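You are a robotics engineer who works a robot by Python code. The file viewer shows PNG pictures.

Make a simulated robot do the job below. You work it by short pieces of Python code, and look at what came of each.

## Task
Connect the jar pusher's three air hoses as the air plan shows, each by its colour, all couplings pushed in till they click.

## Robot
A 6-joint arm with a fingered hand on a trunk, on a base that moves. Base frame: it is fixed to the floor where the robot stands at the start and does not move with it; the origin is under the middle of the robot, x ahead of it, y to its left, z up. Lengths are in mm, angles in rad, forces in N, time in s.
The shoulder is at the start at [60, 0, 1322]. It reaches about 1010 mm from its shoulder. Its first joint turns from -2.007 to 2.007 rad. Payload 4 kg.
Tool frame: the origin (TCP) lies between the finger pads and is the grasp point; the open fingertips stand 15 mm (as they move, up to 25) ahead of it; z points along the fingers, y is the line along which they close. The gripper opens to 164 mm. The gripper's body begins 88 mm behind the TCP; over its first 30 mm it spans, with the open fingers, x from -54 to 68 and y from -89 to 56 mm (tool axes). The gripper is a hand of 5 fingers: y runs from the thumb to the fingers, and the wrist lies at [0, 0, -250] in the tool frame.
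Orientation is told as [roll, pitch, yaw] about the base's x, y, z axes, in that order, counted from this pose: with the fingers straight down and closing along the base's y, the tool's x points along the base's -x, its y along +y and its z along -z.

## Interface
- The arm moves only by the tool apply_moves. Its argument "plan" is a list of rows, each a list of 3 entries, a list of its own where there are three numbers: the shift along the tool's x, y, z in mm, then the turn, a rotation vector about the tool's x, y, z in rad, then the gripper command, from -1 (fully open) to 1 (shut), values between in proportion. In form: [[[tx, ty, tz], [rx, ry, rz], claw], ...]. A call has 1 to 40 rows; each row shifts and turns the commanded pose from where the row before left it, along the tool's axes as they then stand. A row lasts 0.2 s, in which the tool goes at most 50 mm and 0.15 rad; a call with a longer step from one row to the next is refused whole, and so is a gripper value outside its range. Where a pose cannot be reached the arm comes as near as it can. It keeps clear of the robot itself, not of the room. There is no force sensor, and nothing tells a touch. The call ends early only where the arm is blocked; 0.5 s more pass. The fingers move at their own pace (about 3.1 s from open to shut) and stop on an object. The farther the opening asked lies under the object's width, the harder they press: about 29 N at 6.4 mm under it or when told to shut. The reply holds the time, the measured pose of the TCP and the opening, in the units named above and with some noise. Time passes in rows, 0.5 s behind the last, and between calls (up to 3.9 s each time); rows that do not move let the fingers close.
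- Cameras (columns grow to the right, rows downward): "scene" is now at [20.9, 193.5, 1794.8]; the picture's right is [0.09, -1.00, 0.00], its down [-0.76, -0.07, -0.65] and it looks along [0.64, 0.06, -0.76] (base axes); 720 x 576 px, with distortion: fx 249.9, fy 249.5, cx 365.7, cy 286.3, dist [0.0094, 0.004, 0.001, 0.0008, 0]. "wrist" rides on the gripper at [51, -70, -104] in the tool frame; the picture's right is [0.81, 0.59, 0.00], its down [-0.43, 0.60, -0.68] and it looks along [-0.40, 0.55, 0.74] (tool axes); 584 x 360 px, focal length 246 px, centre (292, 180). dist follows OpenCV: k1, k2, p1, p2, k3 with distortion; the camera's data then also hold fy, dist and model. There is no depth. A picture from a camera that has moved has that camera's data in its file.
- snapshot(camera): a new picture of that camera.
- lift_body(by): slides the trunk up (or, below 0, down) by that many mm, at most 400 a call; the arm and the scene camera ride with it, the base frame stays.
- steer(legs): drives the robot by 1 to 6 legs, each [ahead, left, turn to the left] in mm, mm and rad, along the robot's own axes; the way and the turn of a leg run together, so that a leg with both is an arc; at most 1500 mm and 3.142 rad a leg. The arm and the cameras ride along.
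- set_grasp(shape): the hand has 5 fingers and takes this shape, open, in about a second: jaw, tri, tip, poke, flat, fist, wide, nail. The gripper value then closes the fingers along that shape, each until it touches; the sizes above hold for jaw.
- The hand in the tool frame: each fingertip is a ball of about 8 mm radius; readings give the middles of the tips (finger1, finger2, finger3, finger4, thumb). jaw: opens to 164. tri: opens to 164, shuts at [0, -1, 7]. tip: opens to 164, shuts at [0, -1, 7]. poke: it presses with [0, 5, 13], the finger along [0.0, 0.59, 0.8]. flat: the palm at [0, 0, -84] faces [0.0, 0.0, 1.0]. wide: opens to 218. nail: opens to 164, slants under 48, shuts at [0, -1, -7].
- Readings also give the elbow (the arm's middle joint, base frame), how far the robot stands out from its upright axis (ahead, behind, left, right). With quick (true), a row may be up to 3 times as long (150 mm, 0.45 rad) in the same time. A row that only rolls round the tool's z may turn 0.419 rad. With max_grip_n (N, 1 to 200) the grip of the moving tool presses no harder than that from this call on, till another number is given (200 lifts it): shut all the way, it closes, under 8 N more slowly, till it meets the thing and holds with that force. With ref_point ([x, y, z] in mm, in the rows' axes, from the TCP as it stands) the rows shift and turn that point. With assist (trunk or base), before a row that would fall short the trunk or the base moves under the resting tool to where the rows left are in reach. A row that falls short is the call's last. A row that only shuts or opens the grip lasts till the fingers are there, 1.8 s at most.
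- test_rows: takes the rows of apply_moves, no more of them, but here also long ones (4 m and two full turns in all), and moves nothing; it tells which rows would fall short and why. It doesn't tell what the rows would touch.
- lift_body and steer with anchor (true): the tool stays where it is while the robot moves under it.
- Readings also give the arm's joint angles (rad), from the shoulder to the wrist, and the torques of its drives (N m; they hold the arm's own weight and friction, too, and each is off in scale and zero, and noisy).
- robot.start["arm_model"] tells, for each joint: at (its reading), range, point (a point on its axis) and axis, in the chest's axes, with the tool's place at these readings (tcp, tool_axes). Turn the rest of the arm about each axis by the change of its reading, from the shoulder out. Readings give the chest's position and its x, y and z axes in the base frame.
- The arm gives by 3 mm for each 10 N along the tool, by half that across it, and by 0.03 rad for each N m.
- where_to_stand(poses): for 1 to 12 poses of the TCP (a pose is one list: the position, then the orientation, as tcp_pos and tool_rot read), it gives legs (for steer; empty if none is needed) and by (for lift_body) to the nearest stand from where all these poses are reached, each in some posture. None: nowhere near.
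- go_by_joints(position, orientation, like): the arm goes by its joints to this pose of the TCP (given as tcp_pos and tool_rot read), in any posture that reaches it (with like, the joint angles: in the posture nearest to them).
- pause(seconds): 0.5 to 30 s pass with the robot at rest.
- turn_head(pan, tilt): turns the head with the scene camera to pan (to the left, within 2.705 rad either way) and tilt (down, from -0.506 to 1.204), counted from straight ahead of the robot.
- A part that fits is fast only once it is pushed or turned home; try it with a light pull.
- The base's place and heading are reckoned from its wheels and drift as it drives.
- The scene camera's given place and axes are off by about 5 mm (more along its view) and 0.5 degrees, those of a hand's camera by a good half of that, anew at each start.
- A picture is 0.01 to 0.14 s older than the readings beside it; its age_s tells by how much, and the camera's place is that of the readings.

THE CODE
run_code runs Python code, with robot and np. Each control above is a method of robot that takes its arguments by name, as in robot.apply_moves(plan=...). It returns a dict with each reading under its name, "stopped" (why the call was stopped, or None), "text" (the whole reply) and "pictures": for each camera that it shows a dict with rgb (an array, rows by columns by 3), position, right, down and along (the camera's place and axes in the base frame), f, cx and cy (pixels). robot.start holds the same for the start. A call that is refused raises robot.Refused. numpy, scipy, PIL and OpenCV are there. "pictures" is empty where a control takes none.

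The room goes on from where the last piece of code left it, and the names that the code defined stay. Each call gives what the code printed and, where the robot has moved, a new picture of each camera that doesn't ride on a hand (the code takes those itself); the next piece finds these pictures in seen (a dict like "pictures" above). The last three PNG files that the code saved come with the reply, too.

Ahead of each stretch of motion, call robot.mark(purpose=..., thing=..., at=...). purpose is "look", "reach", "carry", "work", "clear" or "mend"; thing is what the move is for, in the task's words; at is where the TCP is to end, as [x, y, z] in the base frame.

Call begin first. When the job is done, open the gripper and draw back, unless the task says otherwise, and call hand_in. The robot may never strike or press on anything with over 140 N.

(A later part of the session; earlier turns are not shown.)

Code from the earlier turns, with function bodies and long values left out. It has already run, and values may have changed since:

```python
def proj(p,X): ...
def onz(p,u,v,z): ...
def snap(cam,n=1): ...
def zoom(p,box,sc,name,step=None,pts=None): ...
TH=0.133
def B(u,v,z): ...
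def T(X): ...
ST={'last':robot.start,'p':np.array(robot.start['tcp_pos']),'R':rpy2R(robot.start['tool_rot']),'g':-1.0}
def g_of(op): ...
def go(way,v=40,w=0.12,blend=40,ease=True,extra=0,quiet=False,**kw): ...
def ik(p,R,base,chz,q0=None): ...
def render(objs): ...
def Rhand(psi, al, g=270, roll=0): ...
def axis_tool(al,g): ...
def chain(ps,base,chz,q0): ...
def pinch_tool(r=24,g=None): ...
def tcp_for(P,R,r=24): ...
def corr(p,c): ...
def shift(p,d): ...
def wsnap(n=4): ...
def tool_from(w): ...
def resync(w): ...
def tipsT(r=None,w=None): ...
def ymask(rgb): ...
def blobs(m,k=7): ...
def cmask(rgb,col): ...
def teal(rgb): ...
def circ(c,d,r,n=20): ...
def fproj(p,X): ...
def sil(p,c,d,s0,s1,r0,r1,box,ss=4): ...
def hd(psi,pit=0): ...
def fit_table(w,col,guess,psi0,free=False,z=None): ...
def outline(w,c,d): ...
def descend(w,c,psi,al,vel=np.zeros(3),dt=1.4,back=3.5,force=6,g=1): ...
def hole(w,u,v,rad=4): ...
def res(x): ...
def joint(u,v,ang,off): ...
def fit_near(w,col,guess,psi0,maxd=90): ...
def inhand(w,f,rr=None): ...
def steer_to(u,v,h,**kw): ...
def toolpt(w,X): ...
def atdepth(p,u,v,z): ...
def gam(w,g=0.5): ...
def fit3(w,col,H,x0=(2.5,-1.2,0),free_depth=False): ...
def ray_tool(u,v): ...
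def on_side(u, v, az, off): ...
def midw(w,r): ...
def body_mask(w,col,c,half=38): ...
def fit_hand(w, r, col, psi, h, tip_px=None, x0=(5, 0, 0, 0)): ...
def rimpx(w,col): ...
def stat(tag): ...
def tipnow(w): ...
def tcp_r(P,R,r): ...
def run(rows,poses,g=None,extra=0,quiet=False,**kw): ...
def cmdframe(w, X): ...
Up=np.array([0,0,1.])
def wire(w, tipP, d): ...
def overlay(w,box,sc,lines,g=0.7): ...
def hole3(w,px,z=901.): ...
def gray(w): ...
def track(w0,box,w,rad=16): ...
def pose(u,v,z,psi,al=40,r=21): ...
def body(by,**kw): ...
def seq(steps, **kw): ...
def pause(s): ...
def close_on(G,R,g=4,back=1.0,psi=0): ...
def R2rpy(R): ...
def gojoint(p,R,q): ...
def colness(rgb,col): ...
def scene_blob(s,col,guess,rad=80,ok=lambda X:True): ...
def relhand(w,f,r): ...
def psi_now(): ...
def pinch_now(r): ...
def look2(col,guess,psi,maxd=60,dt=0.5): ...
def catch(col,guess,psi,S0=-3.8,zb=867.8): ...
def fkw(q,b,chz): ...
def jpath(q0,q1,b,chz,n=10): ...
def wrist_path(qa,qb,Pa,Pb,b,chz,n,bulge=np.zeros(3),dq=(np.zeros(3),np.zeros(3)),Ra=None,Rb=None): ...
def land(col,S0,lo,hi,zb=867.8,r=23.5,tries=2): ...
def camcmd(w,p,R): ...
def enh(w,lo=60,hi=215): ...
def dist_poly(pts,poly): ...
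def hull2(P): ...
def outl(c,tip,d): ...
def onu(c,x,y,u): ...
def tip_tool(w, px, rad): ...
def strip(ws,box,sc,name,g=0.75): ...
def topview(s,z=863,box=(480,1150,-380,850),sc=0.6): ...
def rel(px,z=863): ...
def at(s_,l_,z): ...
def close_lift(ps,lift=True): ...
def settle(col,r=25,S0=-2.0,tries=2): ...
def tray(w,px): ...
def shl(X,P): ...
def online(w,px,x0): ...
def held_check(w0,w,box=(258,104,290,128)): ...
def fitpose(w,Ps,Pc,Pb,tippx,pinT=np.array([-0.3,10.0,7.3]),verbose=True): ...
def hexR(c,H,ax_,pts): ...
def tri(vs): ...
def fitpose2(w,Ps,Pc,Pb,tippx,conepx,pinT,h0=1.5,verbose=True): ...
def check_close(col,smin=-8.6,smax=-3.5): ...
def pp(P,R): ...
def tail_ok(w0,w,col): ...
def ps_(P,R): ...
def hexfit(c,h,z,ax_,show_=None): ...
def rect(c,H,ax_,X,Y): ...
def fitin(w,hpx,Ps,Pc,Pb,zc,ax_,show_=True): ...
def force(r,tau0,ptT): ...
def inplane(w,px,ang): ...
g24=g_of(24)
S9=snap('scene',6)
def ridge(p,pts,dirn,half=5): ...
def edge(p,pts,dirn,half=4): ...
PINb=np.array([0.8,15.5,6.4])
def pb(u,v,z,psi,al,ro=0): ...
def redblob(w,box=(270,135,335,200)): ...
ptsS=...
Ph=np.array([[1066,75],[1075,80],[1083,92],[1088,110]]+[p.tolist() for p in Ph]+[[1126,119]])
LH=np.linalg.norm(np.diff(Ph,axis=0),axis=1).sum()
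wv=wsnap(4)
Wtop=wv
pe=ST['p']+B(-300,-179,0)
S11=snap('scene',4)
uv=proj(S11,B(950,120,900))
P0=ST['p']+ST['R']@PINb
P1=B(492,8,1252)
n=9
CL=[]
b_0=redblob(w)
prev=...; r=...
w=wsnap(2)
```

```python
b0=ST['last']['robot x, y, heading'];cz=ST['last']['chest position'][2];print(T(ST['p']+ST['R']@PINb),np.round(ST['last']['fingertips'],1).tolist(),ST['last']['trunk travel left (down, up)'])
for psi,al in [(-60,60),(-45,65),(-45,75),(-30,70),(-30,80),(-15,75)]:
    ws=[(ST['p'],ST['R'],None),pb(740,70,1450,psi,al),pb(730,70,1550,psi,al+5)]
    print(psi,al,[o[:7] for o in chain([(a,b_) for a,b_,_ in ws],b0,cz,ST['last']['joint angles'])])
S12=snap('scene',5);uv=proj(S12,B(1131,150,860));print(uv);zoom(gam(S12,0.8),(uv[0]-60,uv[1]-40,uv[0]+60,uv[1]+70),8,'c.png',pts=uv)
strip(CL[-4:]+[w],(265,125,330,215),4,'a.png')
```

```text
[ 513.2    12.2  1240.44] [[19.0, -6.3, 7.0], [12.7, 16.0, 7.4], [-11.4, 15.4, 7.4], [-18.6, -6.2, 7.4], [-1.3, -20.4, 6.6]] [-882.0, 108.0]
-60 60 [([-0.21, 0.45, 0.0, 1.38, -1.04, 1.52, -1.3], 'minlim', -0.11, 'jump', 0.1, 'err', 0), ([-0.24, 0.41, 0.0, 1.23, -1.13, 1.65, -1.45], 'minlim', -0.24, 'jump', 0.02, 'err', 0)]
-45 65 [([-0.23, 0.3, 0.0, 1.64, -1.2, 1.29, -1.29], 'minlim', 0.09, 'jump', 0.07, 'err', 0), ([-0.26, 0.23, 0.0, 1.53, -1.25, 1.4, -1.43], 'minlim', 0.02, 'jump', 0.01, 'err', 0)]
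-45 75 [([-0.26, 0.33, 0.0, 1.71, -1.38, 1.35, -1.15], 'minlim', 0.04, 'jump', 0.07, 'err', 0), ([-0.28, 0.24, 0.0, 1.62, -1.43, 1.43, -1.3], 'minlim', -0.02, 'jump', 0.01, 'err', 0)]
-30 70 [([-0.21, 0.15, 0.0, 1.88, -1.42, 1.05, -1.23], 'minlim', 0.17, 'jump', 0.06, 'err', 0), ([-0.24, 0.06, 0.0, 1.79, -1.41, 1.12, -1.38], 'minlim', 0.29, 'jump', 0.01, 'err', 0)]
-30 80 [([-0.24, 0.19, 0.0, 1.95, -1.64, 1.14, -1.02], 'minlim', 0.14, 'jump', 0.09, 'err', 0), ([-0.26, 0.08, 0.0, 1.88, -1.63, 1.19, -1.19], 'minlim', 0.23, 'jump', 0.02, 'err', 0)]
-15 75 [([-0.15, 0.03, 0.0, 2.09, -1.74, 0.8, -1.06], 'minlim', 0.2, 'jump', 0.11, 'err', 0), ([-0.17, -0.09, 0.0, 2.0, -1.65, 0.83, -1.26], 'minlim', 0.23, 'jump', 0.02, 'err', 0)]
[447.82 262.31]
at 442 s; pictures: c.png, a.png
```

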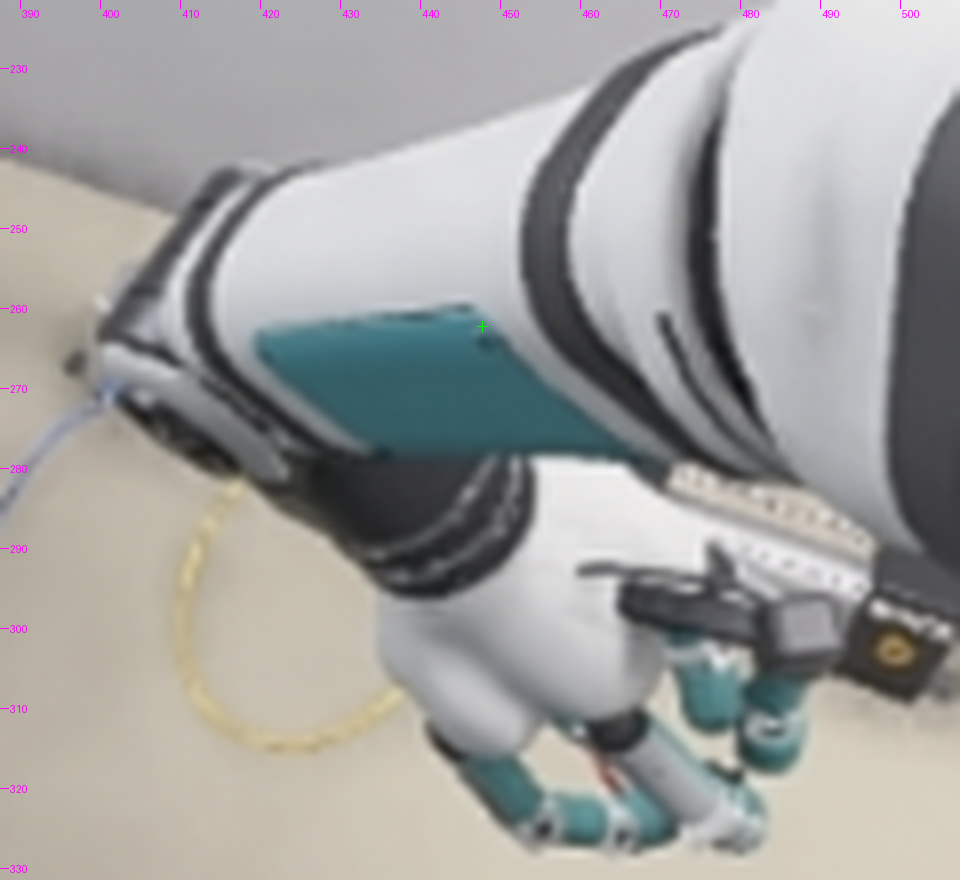

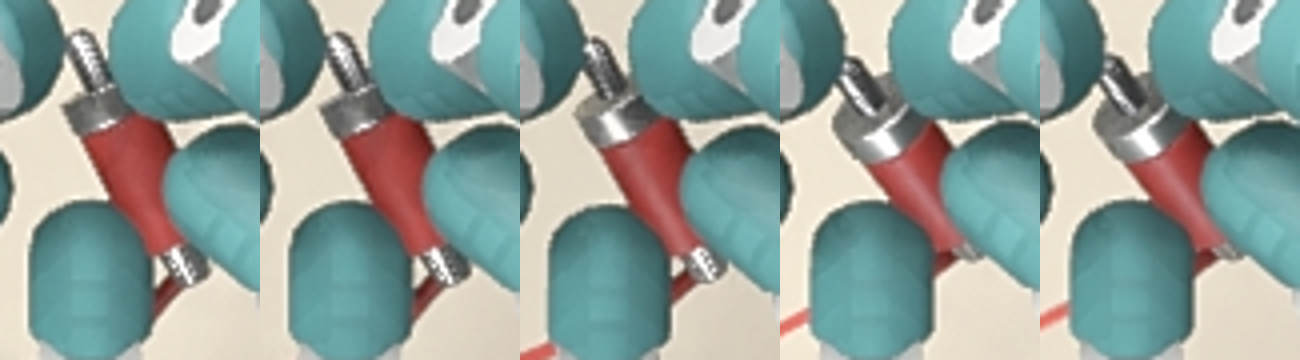

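```python
way=[pb(640,45,1335,-55,60),pb(800,85,1480,-35,76)]
for o in chain([(ST['p'],ST['R'])]+[(a,b_) for a,b_,_ in way+[pb(770,80,1570,-33,78)]],b0,cz,ST['last']['joint angles']): print(o)
robot.mark(purpose='mend',thing='red hose caught at the rear edge',at=way[-1][0].tolist())
go(way,v=30,w=0.1,blend=60,max_grip_n=7)
w=wsnap(2);zoom(gam(w,0.8),(0,0,584,360),2,'b.png');print(np.round(ST['last']['fingertips'],1).tolist())
S12=snap('scene',5);uv=proj(S12,B(1131,150,860));print(uv);zoom(gam(S12,0.8),(uv[0]-50,uv[1]-40,uv[0]+50,uv[1]+40),10,'c.png')
```

```text
([-0.29, 0.26, 0.0, 1.95, -1.09, 1.33, -0.97], 'minlim', 0.08, 'jump', 0.04, 'err', 0, 'elbow', [251.0, -3.0, 1686.0], 'wrist', [518.0, 221.0, 1477.0])
([-0.2, 0.35, 0.0, 1.61, -1.46, 1.16, -1.25], 'minlim', 0.09, 'jump', 0.04, 'err', 0, 'elbow', [281.0, 4.0, 1674.0], 'wrist', [600.0, 226.0, 1557.0])
([-0.22, 0.19, 0.0, 1.61, -1.44, 1.18, -1.4], 'minlim', 0.24, 'jump', 0.02, 'err', 0, 'elbow', [238.0, -23.0, 1693.0], 'wrist', [563.0, 215.0, 1638.0])
t 445.5 stopped None | tcp(T) [ 796.26   83.14 1497.8 ] rpy [-1.33, -0.002, 1.091] open 24.3 | err [-2.19 -3.92  1.21] [0.0, -0.004, -0.002]
  q [-0.202, 0.328, 0.0, 1.632, -1.47, 1.161, -1.243] tau [-0.17, -19.45, 0.31, -10.91, -1.3, 0.41, -0.06] base [112.0, -94.0, 0.542] chest z 1354.0
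[[19.0, -6.3, 7.0], [12.1, 16.5, 6.7], [-11.4, 16.0, 5.8], [-18.6, -6.2, 7.4], [-1.3, -20.4, 6.6]]
[447.86 262.28]
at 446 s; pictures: scene, b.png, c.png
```

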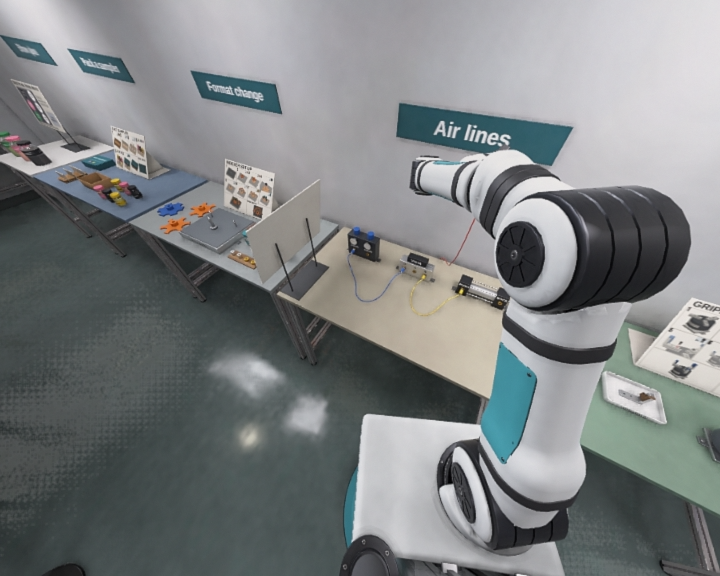

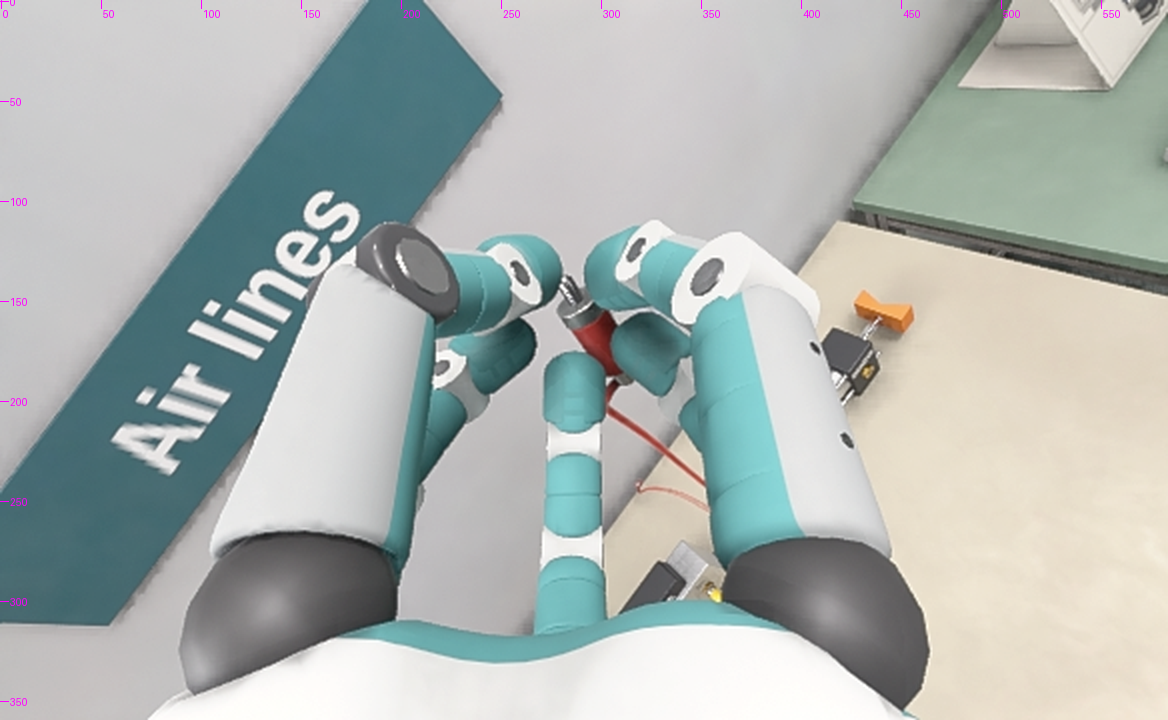

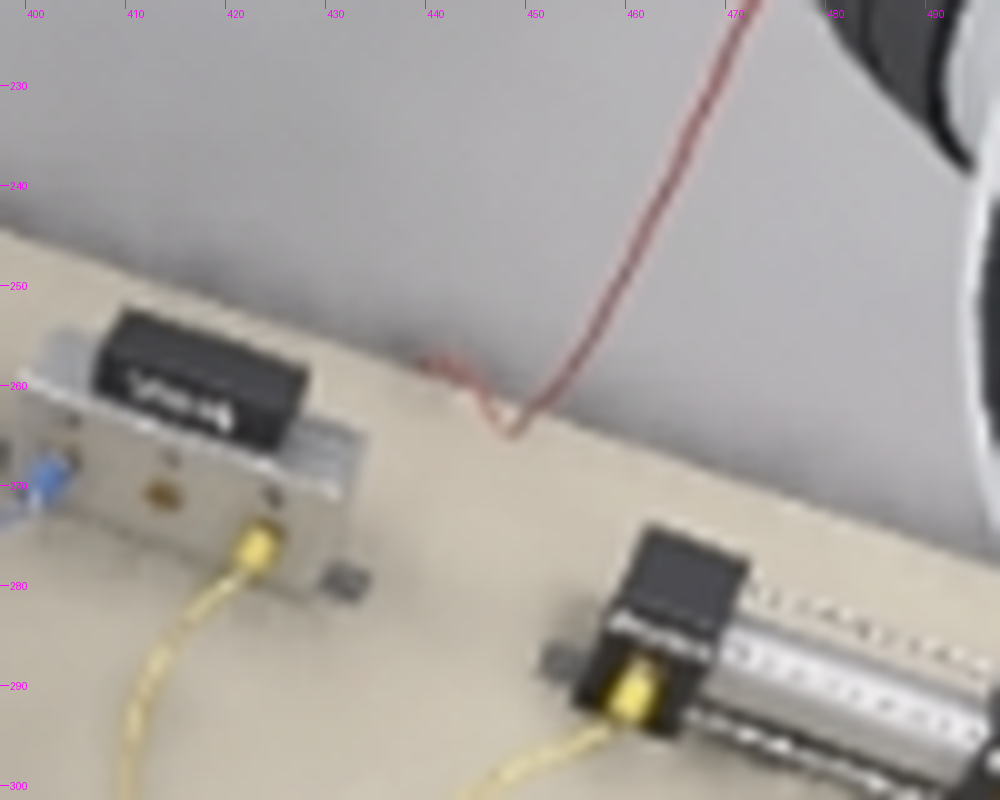

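```python
w=wsnap(6);Wj=w;zoom(gam(w,0.8),(300,222,345,267),20,'a.png',step=5)
print(T(onz(w,319,243,865)).round(),T(onz(S12,441,257.7,865)).round(),[T(onz(w,*p,859.5)).round().tolist() for p in [(302,263),(335,222)]])
```

```text
[1141.  193.  865.] [1143.  194.  865.] [[1152.0, 283.0, 860.0], [1142.0, 105.0, 860.0]]
at 446 s; pictures: a.png
```

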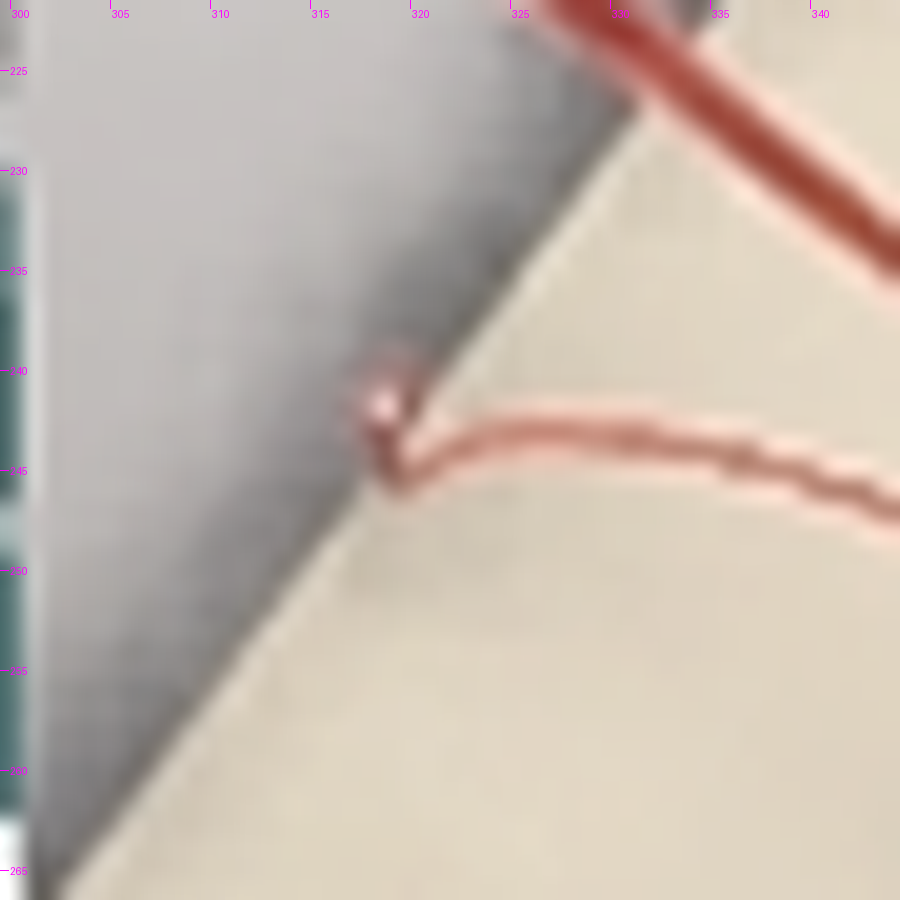

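```python
P0=ST['p']+ST['R']@PINb;R=ST['R'];prev=None;CL=[];SS=[]
robot.mark(purpose='mend',thing='red hose, lifting its far coupling out of the gap',at=(ST['p']+Up*75).tolist())
for i,dz in enumerate([22,32,42,53]):
    r=go([(P0+Up*dz+B(0,0.3*dz,0)-R@PINb,R,g24)],v=14,ease=False,max_grip_n=7,quiet=True)
    ww=wsnap(1);CL.append(ww);SS.append(snap('scene',2));t=track(Wj,(276,136,306,182),ww,6)
    F=force(r,prev,PINb)[0] if prev is not None else np.zeros(3);prev=np.array(r['joint torques'])
    print(i,r['time_s'],F,r['joint torques'][3:6],t[0].round(1),round(t[1],2))
    if (i>0 and F@np.array([-0.47,-0.13,0.87])>2.3) or np.abs(t[0]).max()>2 or t[1]<0.85: print('stop');break
strip(CL,(270,125,370,275),3,'a.png');strip(SS,(425,225,480,280),5,'b.png')
```

```text
0 447.1 [0. 0. 0.] [-11.15, -1.36, 0.34] [-1.4  1.1] 0.84
stop
at 447 s; pictures: scene, a.png, b.png
```

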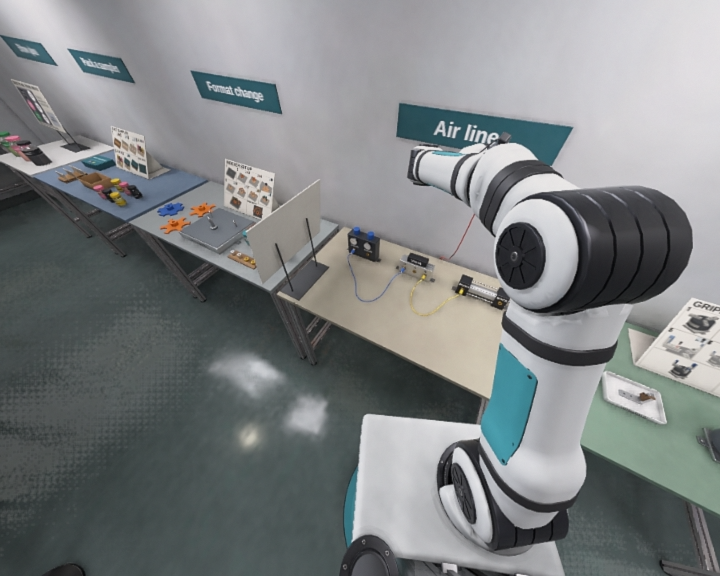

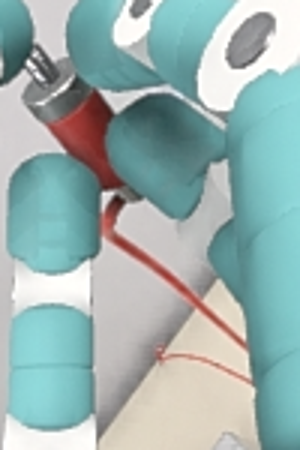

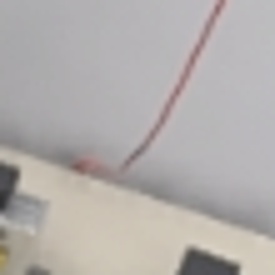

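```python
wp=CL[-1];CL=[];SS=[]
for i,dz in enumerate([36,49,62,76,90]):
    r=go([(P0+Up*dz+B(0,0.3*dz,0)-R@PINb,R,g24)],v=15,ease=False,max_grip_n=7,quiet=True)
    ww=wsnap(1);CL.append(ww);SS.append(snap('scene',2));t=track(wp,(276,140,306,182),ww,6);wp=ww
    F=force(r,prev,PINb)[0];prev=np.array(r['joint torques'])
    print(i,r['time_s'],F,r['joint torques'][3:6],t[0].round(1),round(t[1],2))
    if F@np.array([-0.47,-0.13,0.87])>2.3 or np.abs(t[0]).max()>1.8 or t[1]<0.85: print('stop');break
strip(CL,(270,125,370,275),3,'a.png');strip(SS,(425,225,480,280),5,'b.png')
```

```text
0 447.8 [ 1.2 -0.7 -0.5] [-10.97, -1.37, 0.29] [ 0.9 -1.4] 0.9
1 448.9 [-0.   0.4  0. ] [-11.36, -1.31, 0.24] [-1.4  0.6] 0.88
2 450.0 [0.1 0.1 0.3] [-11.09, -1.44, 0.19] [1.6 0. ] 0.78
stop
at 450 s; pictures: scene, a.png, b.png
```

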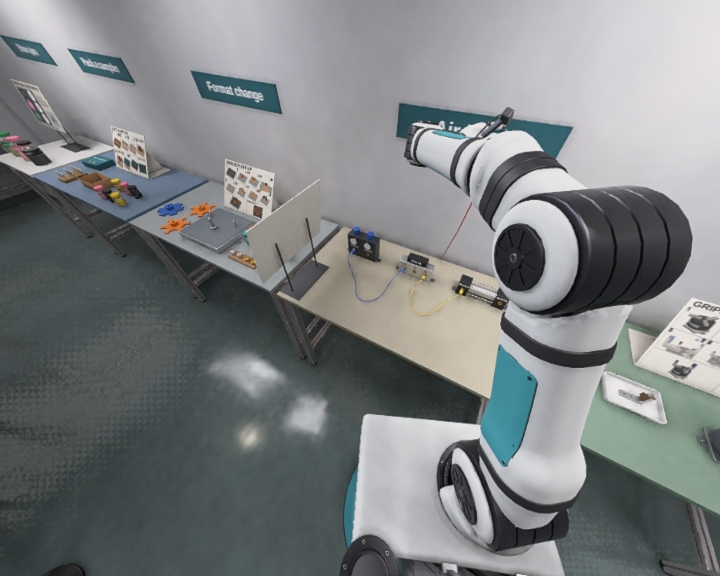

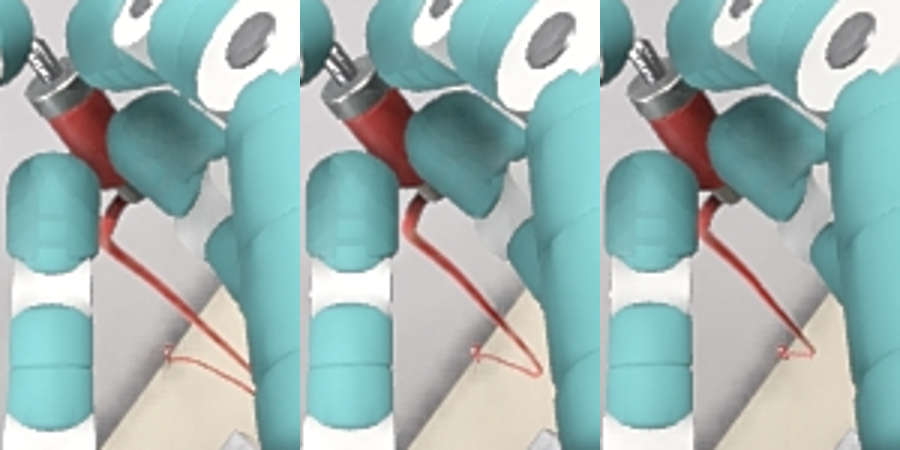

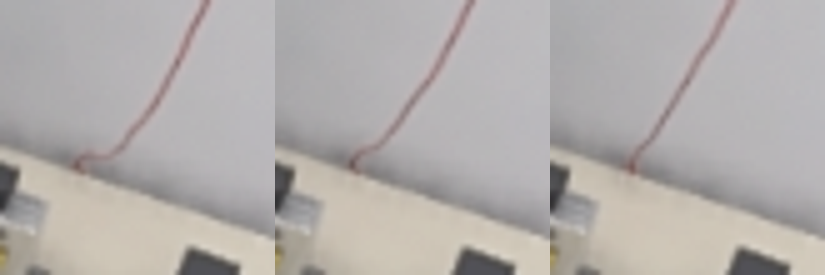

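```python
CL=[];SS=[];tau1=prev.copy()
for i,dz in enumerate([69,76,84,93]):
    r=go([(P0+Up*dz+B(0,0.3*dz,0)-R@PINb,R,g24)],v=15,ease=False,max_grip_n=7,quiet=True)
    ww=wsnap(1);CL.append(ww);SS.append(snap('scene',1));t=track(wp,(280,150,302,180),ww,6);wp=ww
    F=force(r,tau1,PINb)[0]
    print(i,r['time_s'],F,r['joint torques'][3:6],t[0].round(1),round(t[1],2),np.round(r['fingertips'],1).tolist()[1:3])
    if F@np.array([-0.47,-0.13,0.87])>2.0 or np.abs(t[0]).max()>2 or t[1]<0.75: print('stop');break
strip(CL,(270,125,370,275),3,'a.png');strip(SS,(425,225,480,280),5,'b.png')
```

```text
0 453.8 [-1.3  0.6  0. ] [-11.38, -1.24, 0.23] [ 6 -6] 0.3 [[11.4, 16.2, 7.1], [-10.2, 16.3, 6.3]]
stop
at 454 s; pictures: scene, a.png, b.png
```

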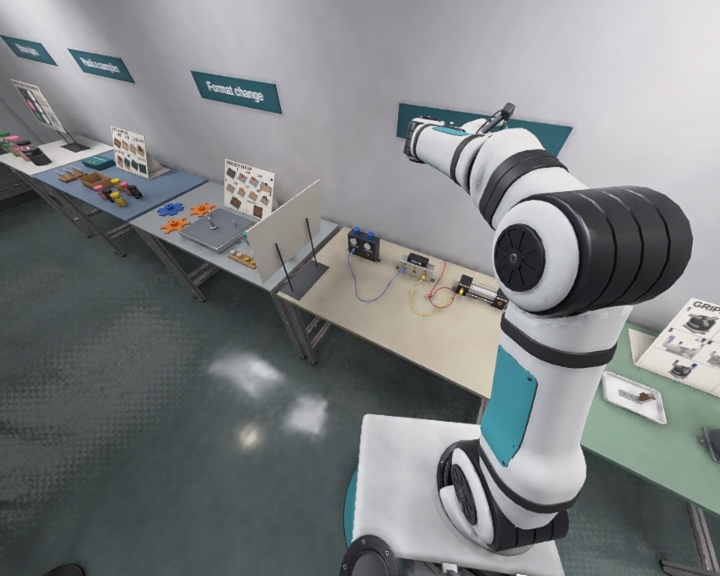

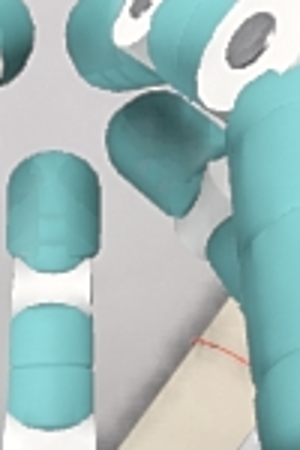

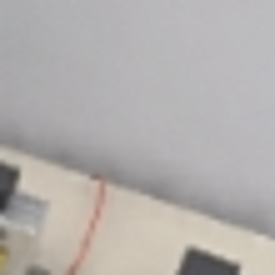

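```python
S13=snap('scene',6);r=robot.snapshot(camera='wrist');print(r['time_s']);w=wsnap(4);Wd=w
zoom(gam(S13,0.8),(395,245,495,335),11,'a.png');zoom(gam(w,0.8),(0,0,584,360),2,'b.png')
```

```text
Traceback (most recent call last):
  File "code266", line 1, in <module>
    S13=snap('scene',6);r=robot.snapshot(camera='wrist');print(r['time_s']);w=wsnap(4);Wd=w
                                                               ~^^^^^^^^^^
KeyError: 'time_s'
at 454 s; pictures: none, as the robot has not moved
```

```python
w=wsnap(4);Wd=w
zoom(gam(S13,0.8),(395,245,495,335),11,'a.png');zoom(gam(w,0.8),(0,0,584,360),2,'b.png')
```

```text
at 454 s; pictures: a.png, b.png
```

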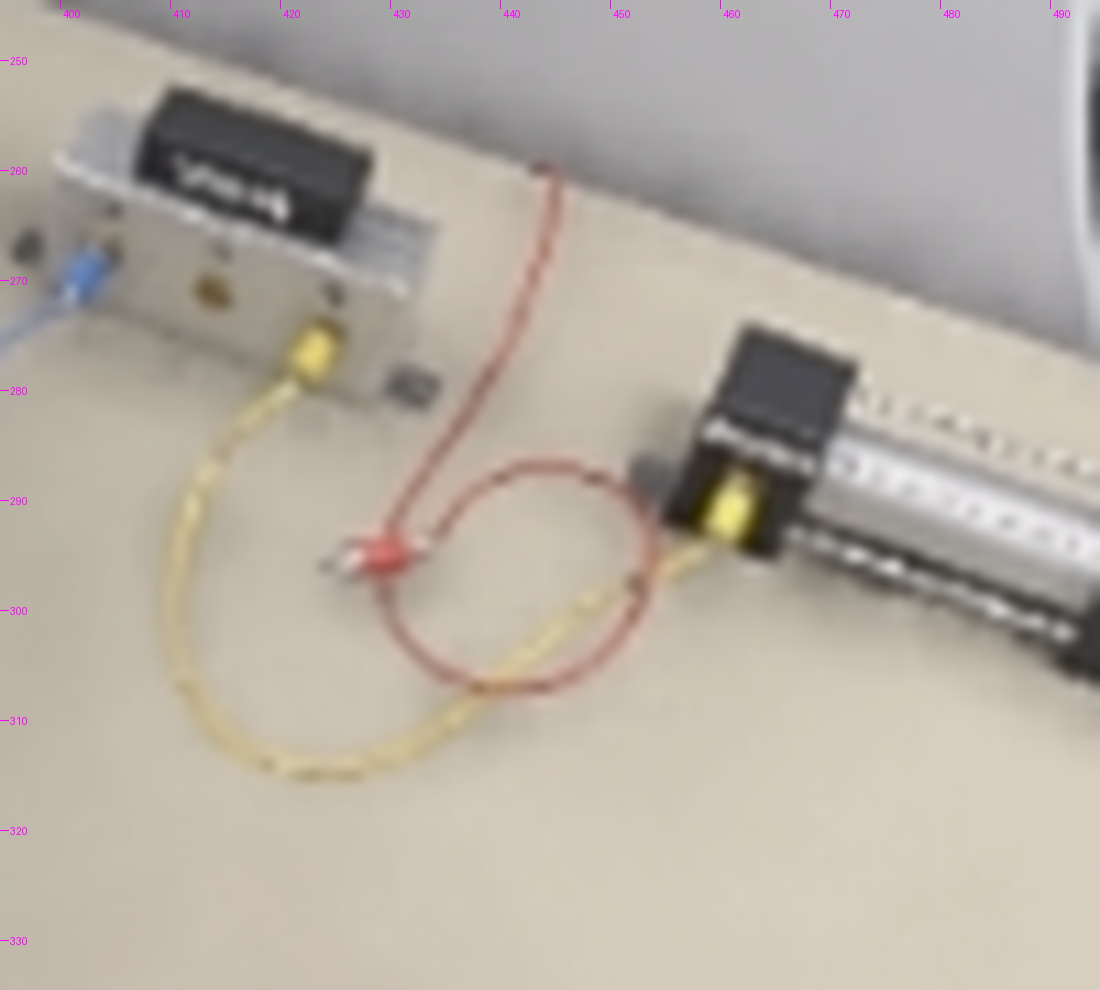

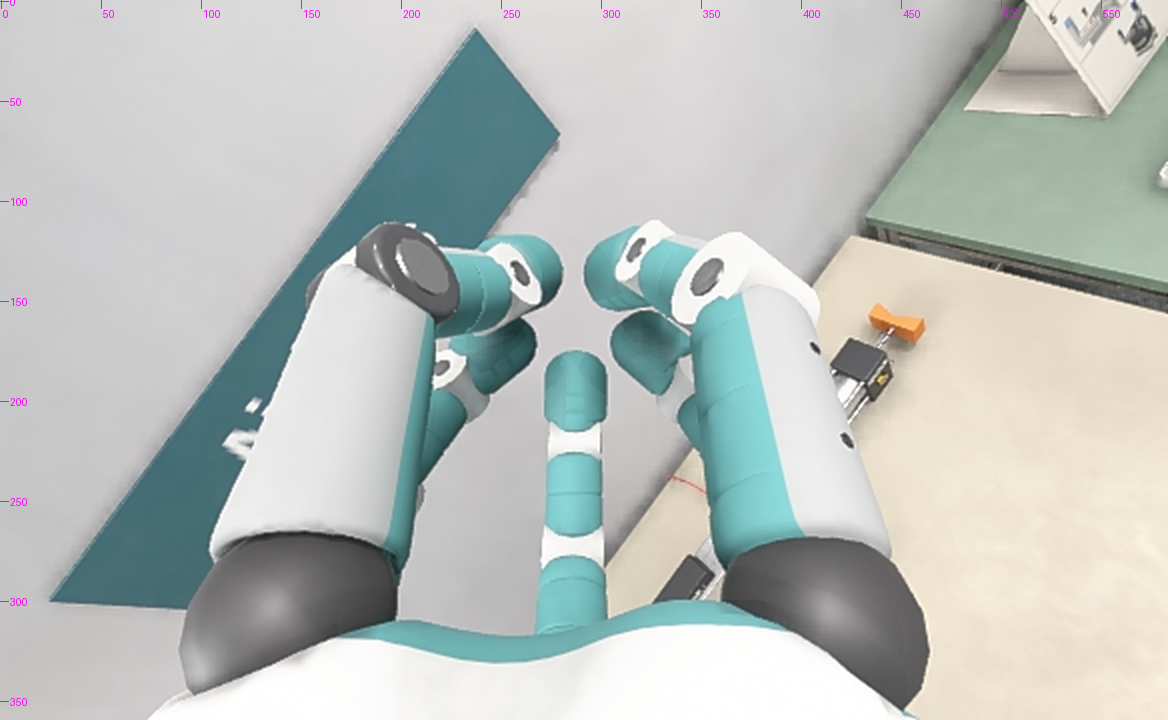

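```python
pts=[(445,260.5),(443.5,268),(440,277),(434,286),(430,293),(429.5,300),(433,305),(440,307),(447,305.5),(452,301),(454,295),(451.5,289.5),(444.5,286.7),(438,288.8),(434,293.5)]
Pl=np.array([T(onz(S13,*p,862)) for p in pts]);print(Pl[:,:2].round().tolist());print('visible length',np.linalg.norm(np.diff(Pl,axis=0),axis=1).sum())
print('arc at z885',[T(onz(S13,*p,885)).round()[:2].tolist() for p in pts[8:]])
print('red1',T(onz(S13,429.3,295,868)).round(),T(onz(S13,424.5,296,868)).round(),'yellow PUSH body',T(onz(S13,461,291,901)).round(),'B body',T(onz(S13,423,276.5,902)).round(),'A',T(onz(S13,414,271,902)).round())
for ub,vb,hb in [(230,-100,0.4),(250,-130,0.4)]:
    bn=[*B(ub,vb,0)[:2],TH+hb];print('base',ub,vb)
    ws=[(ST['p']+B(ub-98,vb+108,0),ST['R'],None),pb(880,110,1200,-20,35),pb(890,105,990,-10,10),pb(900,105,868,-10,3),pb(930,130,1150,-10,35),pb(980,160,1500,-10,72),pb(700,80,1400,-20,60),pb(620,-60,1000,-30,20)]
    q0=ik(ws[0][0],ws[0][1],bn,1354,ST['last']['joint angles'])[0]
    for o in chain([(a,b_) for a,b_,_ in ws],bn,1354,q0): print('  ',o)
```

```text
[[1135.0, 168.0], [1074.0, 158.0], [1001.0, 154.0], [927.0, 162.0], [874.0, 164.0], [831.0, 152.0], [810.0, 128.0], [815.0, 95.0], [839.0, 69.0], [877.0, 55.0], [918.0, 57.0], [947.0, 78.0], [948.0, 114.0], [919.0, 138.0], [880.0, 146.0]]
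visible length 638.1846881094339
arc at z885 [[820.0, 69.0], [857.0, 56.0], [897.0, 57.0], [925.0, 78.0], [926.0, 113.0], [898.0, 137.0], [860.0, 144.0]]
red1 [855. 163. 868.] [838. 181. 868.] yellow PUSH body [922.  35. 901.] B body [924. 227. 902.] A [939. 280. 902.]
base 230 -100
   ([-0.06, 0.46, 0.0, 1.82, -0.85, 0.59, -1.67], 'minlim', 0.25, 'jump', 0.07, 'err', 0, 'elbow', [457.0, 8.0, 1653.0], 'wrist', [754.0, 157.0, 1419.0])
   ([0.08, 0.96, 0.0, 1.46, -0.15, 0.57, -2.53], 'minlim', 0.47, 'jump', 0.09, 'err', 0, 'elbow', [581.0, 19.0, 1524.0], 'wrist', [861.0, 111.0, 1245.0])
   ([0.11, 1.32, 0.0, 1.12, -0.04, 0.66, -2.65], 'minlim', 0.35, 'jump', 0.04, 'err', 0, 'elbow', [621.0, 22.0, 1406.0], 'wrist', [902.0, 105.0, 1125.0])
   ([-0.02, 0.64, 0.0, 1.68, -0.86, 0.44, -1.82], 'minlim', 0.4, 'jump', 0.09, 'err', 0, 'elbow', [504.0, 21.0, 1615.0], 'wrist', [798.0, 154.0, 1369.0])
   ([-0.15, 0.3, 0.0, 1.58, -1.45, 0.69, -1.46], 'minlim', 0.62, 'jump', 0.08, 'err', 0, 'elbow', [406.0, -4.0, 1680.0], 'wrist', [745.0, 202.0, 1594.0])
   ([-0.42, -0.27, 0.0, 2.35, -1.24, 1.0, -1.27], 'minlim', 0.05, 'jump', 0.09, 'err', 0, 'elbow', [246.0, -119.0, 1705.0], 'wrist', [499.0, 154.0, 1542.0])
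   ([0.2, 0.5, 0.0, 2.55, -2.22, 0.29, -0.21], 'minlim', -0.06, 'jump', 0.23, 'err', 0, 'elbow', [484.0, -38.0, 1645.0], 'wrist', [557.0, -23.0, 1246.0])
base 250 -130
   ([-0.13, 0.46, 0.0, 1.83, -0.86, 0.62, -1.6], 'minlim', 0.24, 'jump', 0.06, 'err', 0, 'elbow', [468.0, -11.0, 1654.0], 'wrist', [754.0, 157.0, 1419.0])
   ([0.03, 0.94, 0.0, 1.5, -0.17, 0.56, -2.45], 'minlim', 0.55, 'jump', 0.09, 'err', 0, 'elbow', [592.0, 5.0, 1530.0], 'wrist', [861.0, 111.0, 1245.0])
   ([0.06, 1.29, 0.0, 1.17, -0.04, 0.64, -2.59], 'minlim', 0.41, 'jump', 0.04, 'err', 0, 'elbow', [634.0, 10.0, 1414.0], 'wrist', [902.0, 105.0, 1125.0])
   ([-0.09, 0.62, 0.0, 1.7, -0.89, 0.47, -1.74], 'minlim', 0.47, 'jump', 0.09, 'err', 0, 'elbow', [514.0, 4.0, 1618.0], 'wrist', [798.0, 154.0, 1369.0])
   ([-0.21, 0.3, 0.0, 1.58, -1.44, 0.75, -1.45], 'minlim', 0.62, 'jump', 0.07, 'err', 0, 'elbow', [420.0, -26.0, 1680.0], 'wrist', [745.0, 202.0, 1594.0])
   ([-0.53, -0.24, 0.0, 2.32, -1.21, 1.09, -1.22], 'minlim', 0.08, 'jump', 0.09, 'err', 0, 'elbow', [277.0, -144.0, 1706.0], 'wrist', [499.0, 154.0, 1542.0])
   ([0.08, 0.49, 0.0, 2.58, -2.14, 0.31, -0.17], 'minlim', -0.07, 'jump', 0.26, 'err', 0, 'elbow', [495.0, -44.0, 1647.0], 'wrist', [557.0, -23.0, 1246.0])
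at 454 s; pictures: none, as the robot has not moved
```

```python
THING='red hose';g50=g_of(50)
Rl=Rhand(-10,12);pl=B(900,112,985)
robot.mark(purpose='mend',thing='red hose, to take it by its raised arc',at=pl.tolist())
r=steer_to(232,-110,0.4)
go([(B(895,112,1220),Rhand(-20,38),g50),(pl,Rl,g50)],v=45,w=0.12,blend=60,max_grip_n=30)
w=wsnap(4);Wa=w;S14=snap('scene',6)
zoom(gam(w,0.8),(0,0,584,360),2,'b.png');uv=proj(S14,B(900,110,880));zoom(gam(S14,0.8),(uv[0]-55,uv[1]-55,uv[0]+55,uv[1]+45),10,'a.png')
```

```text
t 455.9 stopped None | tcp(T) [ 929.87   91.7  1567.1 ] rpy [-1.334, -0.002, 1.079] open 23.9 | err [-2.58 -1.67  1.51] [-0.002, -0.008, -0.005]
  q [-0.234, 0.314, 0.0, 1.475, -1.395, 1.215, -1.419] tau [-0.7, -18.89, 0.27, -11.14, -1.28, 0.24, -0.09] base [244.0, -84.5, 0.533] chest z 1353.1
  base(T) [ 230.64 -116.11    0.  ] 0.4
t 459.7 stopped None | tcp(T) [901.35 109.24 984.7 ] rpy [-0.218, 0.002, 1.523] open 49.7 | err [ 1.35 -2.76 -0.3 ] [-0.002, -0.008, -0.006]
  q [0.037, 0.969, 0.0, 1.494, -0.236, 0.501, -2.407] tau [-0.29, -25.84, 0.43, -8.28, -0.12, -0.23, 0.0] base [244.0, -84.5, 0.533] chest z 1353.6
at 460 s; pictures: scene, b.png, a.png
```

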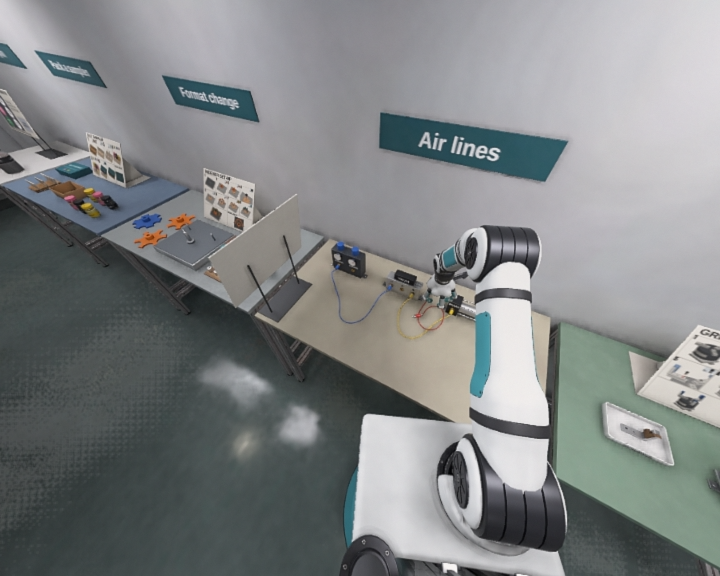

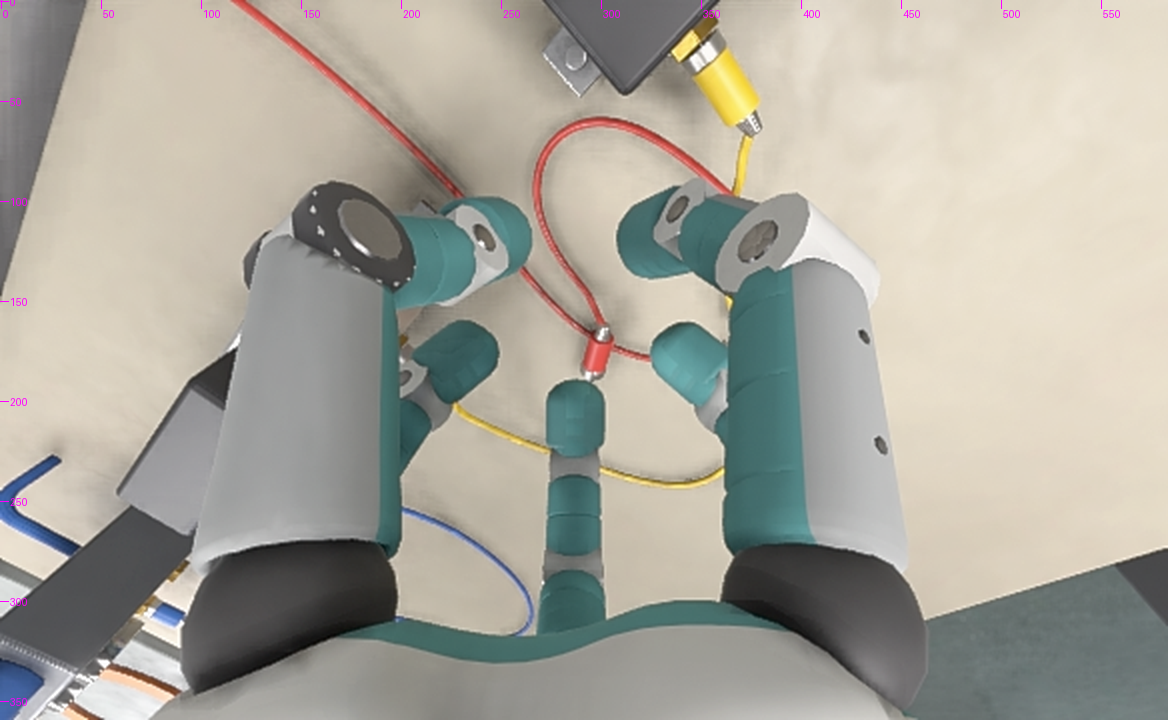

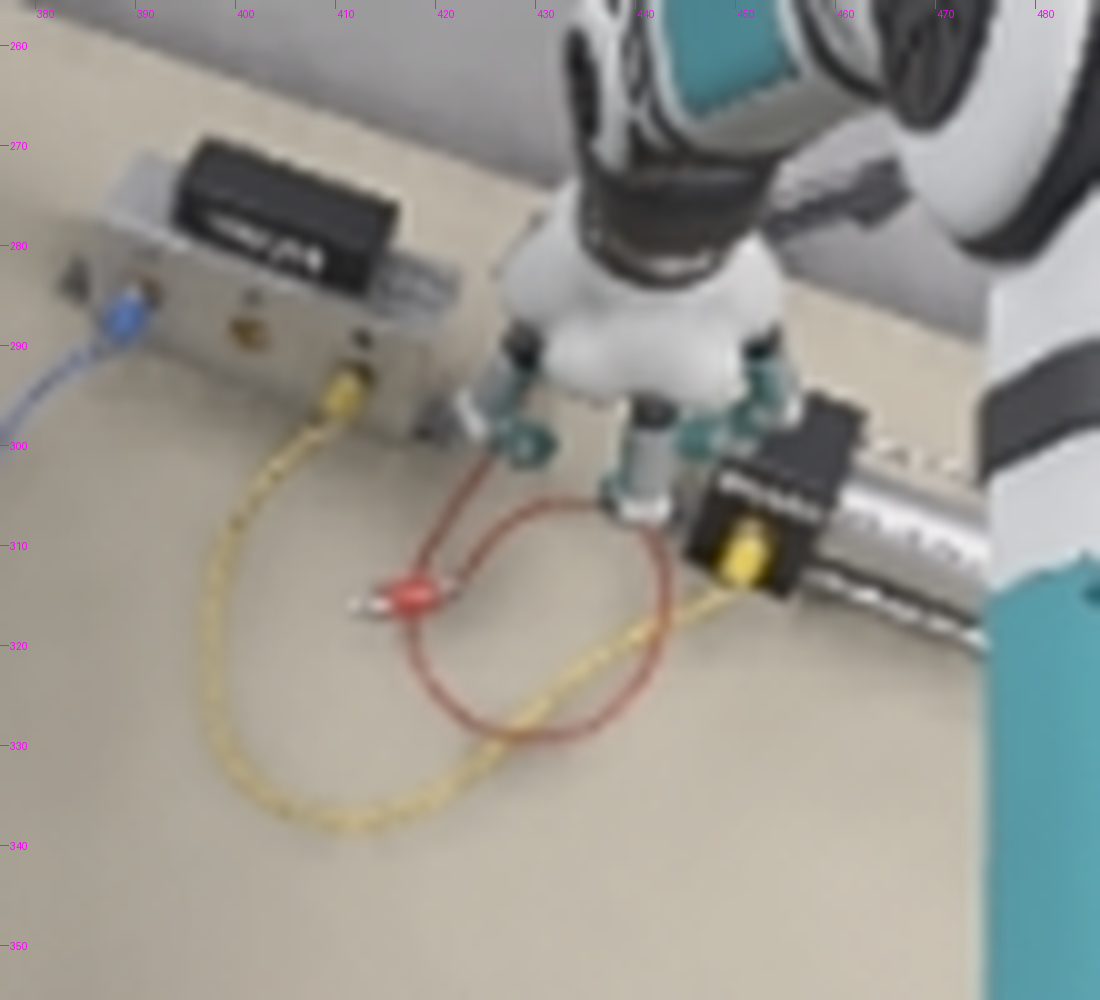

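```python
def auto_ridge(p,pts,half):
    pts=np.array(pts,float);tg=np.gradient(pts,axis=0);tg/=np.linalg.norm(tg,axis=1)[:,None]
    return np.array([ridge(p,[q],(-t[1],t[0]),half)[0] for q,t in zip(pts,tg)])
Wc=auto_ridge(Wa,[(300,158),(291,145),(280,130),(272,113),(268.5,96),(271,78),(280,66),(295,60.5),(312,62),(330,70),(348,83),(361,93)],5)
Sc=auto_ridge(S14,[(422.5,313),(424.5,310),(427.5,307.3),(431,305.8),(435,305.8),(438.5,307),(441.5,309.3),(442.8,312.5),(443,316),(442.3,320),(440.5,323.5),(437.5,327),(433,329),(428,329)],2.2)
Sc[4]=(435,305.7);Sc[5]=(438.7,307)
offs=[]
for wp_,sp_,z in [((298.5,177.5),(418,315.2),868.5),((362,44),(450.9,311.5),901)]:
    X=onz(Wa,*wp_,z);offs.append(np.array(sp_)-proj(S14,X));print(T(X).round(1),offs[-1].round(2))
off=np.mean(offs,0);ARC=[]
for q in Wc:
    zs=np.arange(858,915,.5);d=np.array([np.abs(dist_poly(np.array([proj(S14,onz(Wa,*q,z))+off]),Sc)).min() if False else min(np.linalg.norm(np.cross(np.r_[b_-a,0],np.r_[proj(S14,onz(Wa,*q,z))+off-a,0]))/np.linalg.norm(b_-a) if 0<=(proj(S14,onz(Wa,*q,z))+off-a)@(b_-a)<=(b_-a)@(b_-a) else 9 for a,b_ in zip(Sc[:-1],Sc[1:])) for z in zs])
    z=zs[d.argmin()];ARC.append(onz(Wa,*q,z));print(q.round(1),T(ARC[-1]).round(1),'range',zs[d<0.4].min() if (d<0.4).any() else None,zs[d<0.4].max() if (d<0.4).any() else None)
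print('block corner',T(onz(Wa,312.5,47,939)).round(),'tab',[T(onz(Wa,*p,862)).round().tolist() for p in [(272,28),(290,48)]],'straight strand',[T(onz(Wa,*p,861.5)).round().tolist() for p in [(118,0),(180,50),(228,95),(262,136),(290,165),(322,178)]])
print('red1',T(onz(Wa,301.5,165,868)).round(),T(onz(Wa,295,189,870)).round())
```

```text
[851.1 168.  868.5] [1.86 0.14]
[912.2  42.5 901. ] [ 2.14 -0.43]
[299.1 158.6] [868.1 150.4 870.5] range None None
[291.6 144.6] [893.9 128.4 911.5] range 905.5 914.5
[280.2 129.9] [905.2 137.5 883. ] range 858.0 892.5
[271.5 113.2] [920.1 139.7 862. ] range 858.0 872.5
[267.9  96. ] [933.8 130.1 861.5] range 858.0 865.5
[271.4  78.2] [942.3 115.6 862. ] range 859.0 865.0
[280.6  66.9] [942.9 102.4 862.5] range 859.5 865.0
[295.1  60.9] [937.3  89.6 863. ] range 860.5 866.0
[311.8  62.6] [926.2  79.5 866.5] range 863.5 869.5
[329.6  70.7] [911.5  72.1 873. ] range 869.0 877.0
[347.8  83.3] [894.4  67.  879.5] range 875.5 883.0
[360.5  93.7] [876.2  65.5 862.5] range 858.0 889.0
block corner [935.  65. 939.] tab [[969.0, 86.0, 862.0], [948.0, 86.0, 862.0]] straight strand [[1077.0, 166.0, 862.0], [1017.0, 159.0, 862.0], [962.0, 159.0, 862.0], [911.0, 165.0, 862.0], [866.0, 167.0, 862.0], [831.0, 152.0, 862.0]]
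red1 [860. 155. 868.] [843. 181. 870.]
at 460 s; pictures: none, as the robot has not moved
```

```python
Rl=Rhand(-128,0);pl=B(838,72,932)
print(chain([(ST['p'],ST['R']),(B(850,85,965),Rhand(-100,3)),(pl,Rl),(pl-Up*57,Rl)],ST['last']['robot x, y, heading'],1353.6,ST['last']['joint angles']))
robot.mark(purpose='mend',thing='red hose, to take it by its raised arc',at=pl.tolist())
go([(B(850,85,968),Rhand(-105,3),g_of(38)),(pl,Rl,g_of(36))],v=25,w=0.145,blend=15,max_grip_n=30)
w=wsnap(4);Wb=w;S15=snap('scene',6)
zoom(gam(w,0.8),(0,0,584,360),2,'b.png');uv=proj(S15,B(850,90,880));zoom(gam(S15,0.8),(uv[0]-45,uv[1]-50,uv[0]+45,uv[1]+30),11,'a.png')
```

```text
[([0.07, 1.01, 0.0, 1.47, -0.07, 0.69, -1.01], 'minlim', 0.72, 'jump', 0.15, 'err', 0, 'elbow', [587.0, 8.0, 1509.0], 'wrist', [852.0, 98.0, 1215.0]), ([0.11, 1.04, 0.0, 1.52, -0.0, 0.58, -0.62], 'minlim', 0.73, 'jump', 0.04, 'err', 0, 'elbow', [595.0, -1.0, 1499.0], 'wrist', [838.0, 72.0, 1182.0]), ([0.11, 1.17, 0.0, 1.44, -0.0, 0.53, -0.62], 'minlim', 0.84, 'jump', 0.01, 'err', 0, 'elbow', [611.0, 4.0, 1455.0], 'wrist', [838.0, 72.0, 1125.0])]
t 463.6 stopped None | tcp(T) [839.38  72.93 932.6 ] rpy [0.002, -0.003, -0.535] open 35.8 | err [1.38 0.93 0.6 ] [0.0, -0.004, -0.005]
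  q [0.108, 1.025, 0.0, 1.548, -0.005, 0.562, -0.609] tau [-0.43, -25.33, 0.57, -7.39, -0.04, 0.13, -0.02] base [244.0, -84.5, 0.533] chest z 1353.6
at 464 s; pictures: scene, b.png, a.png
```

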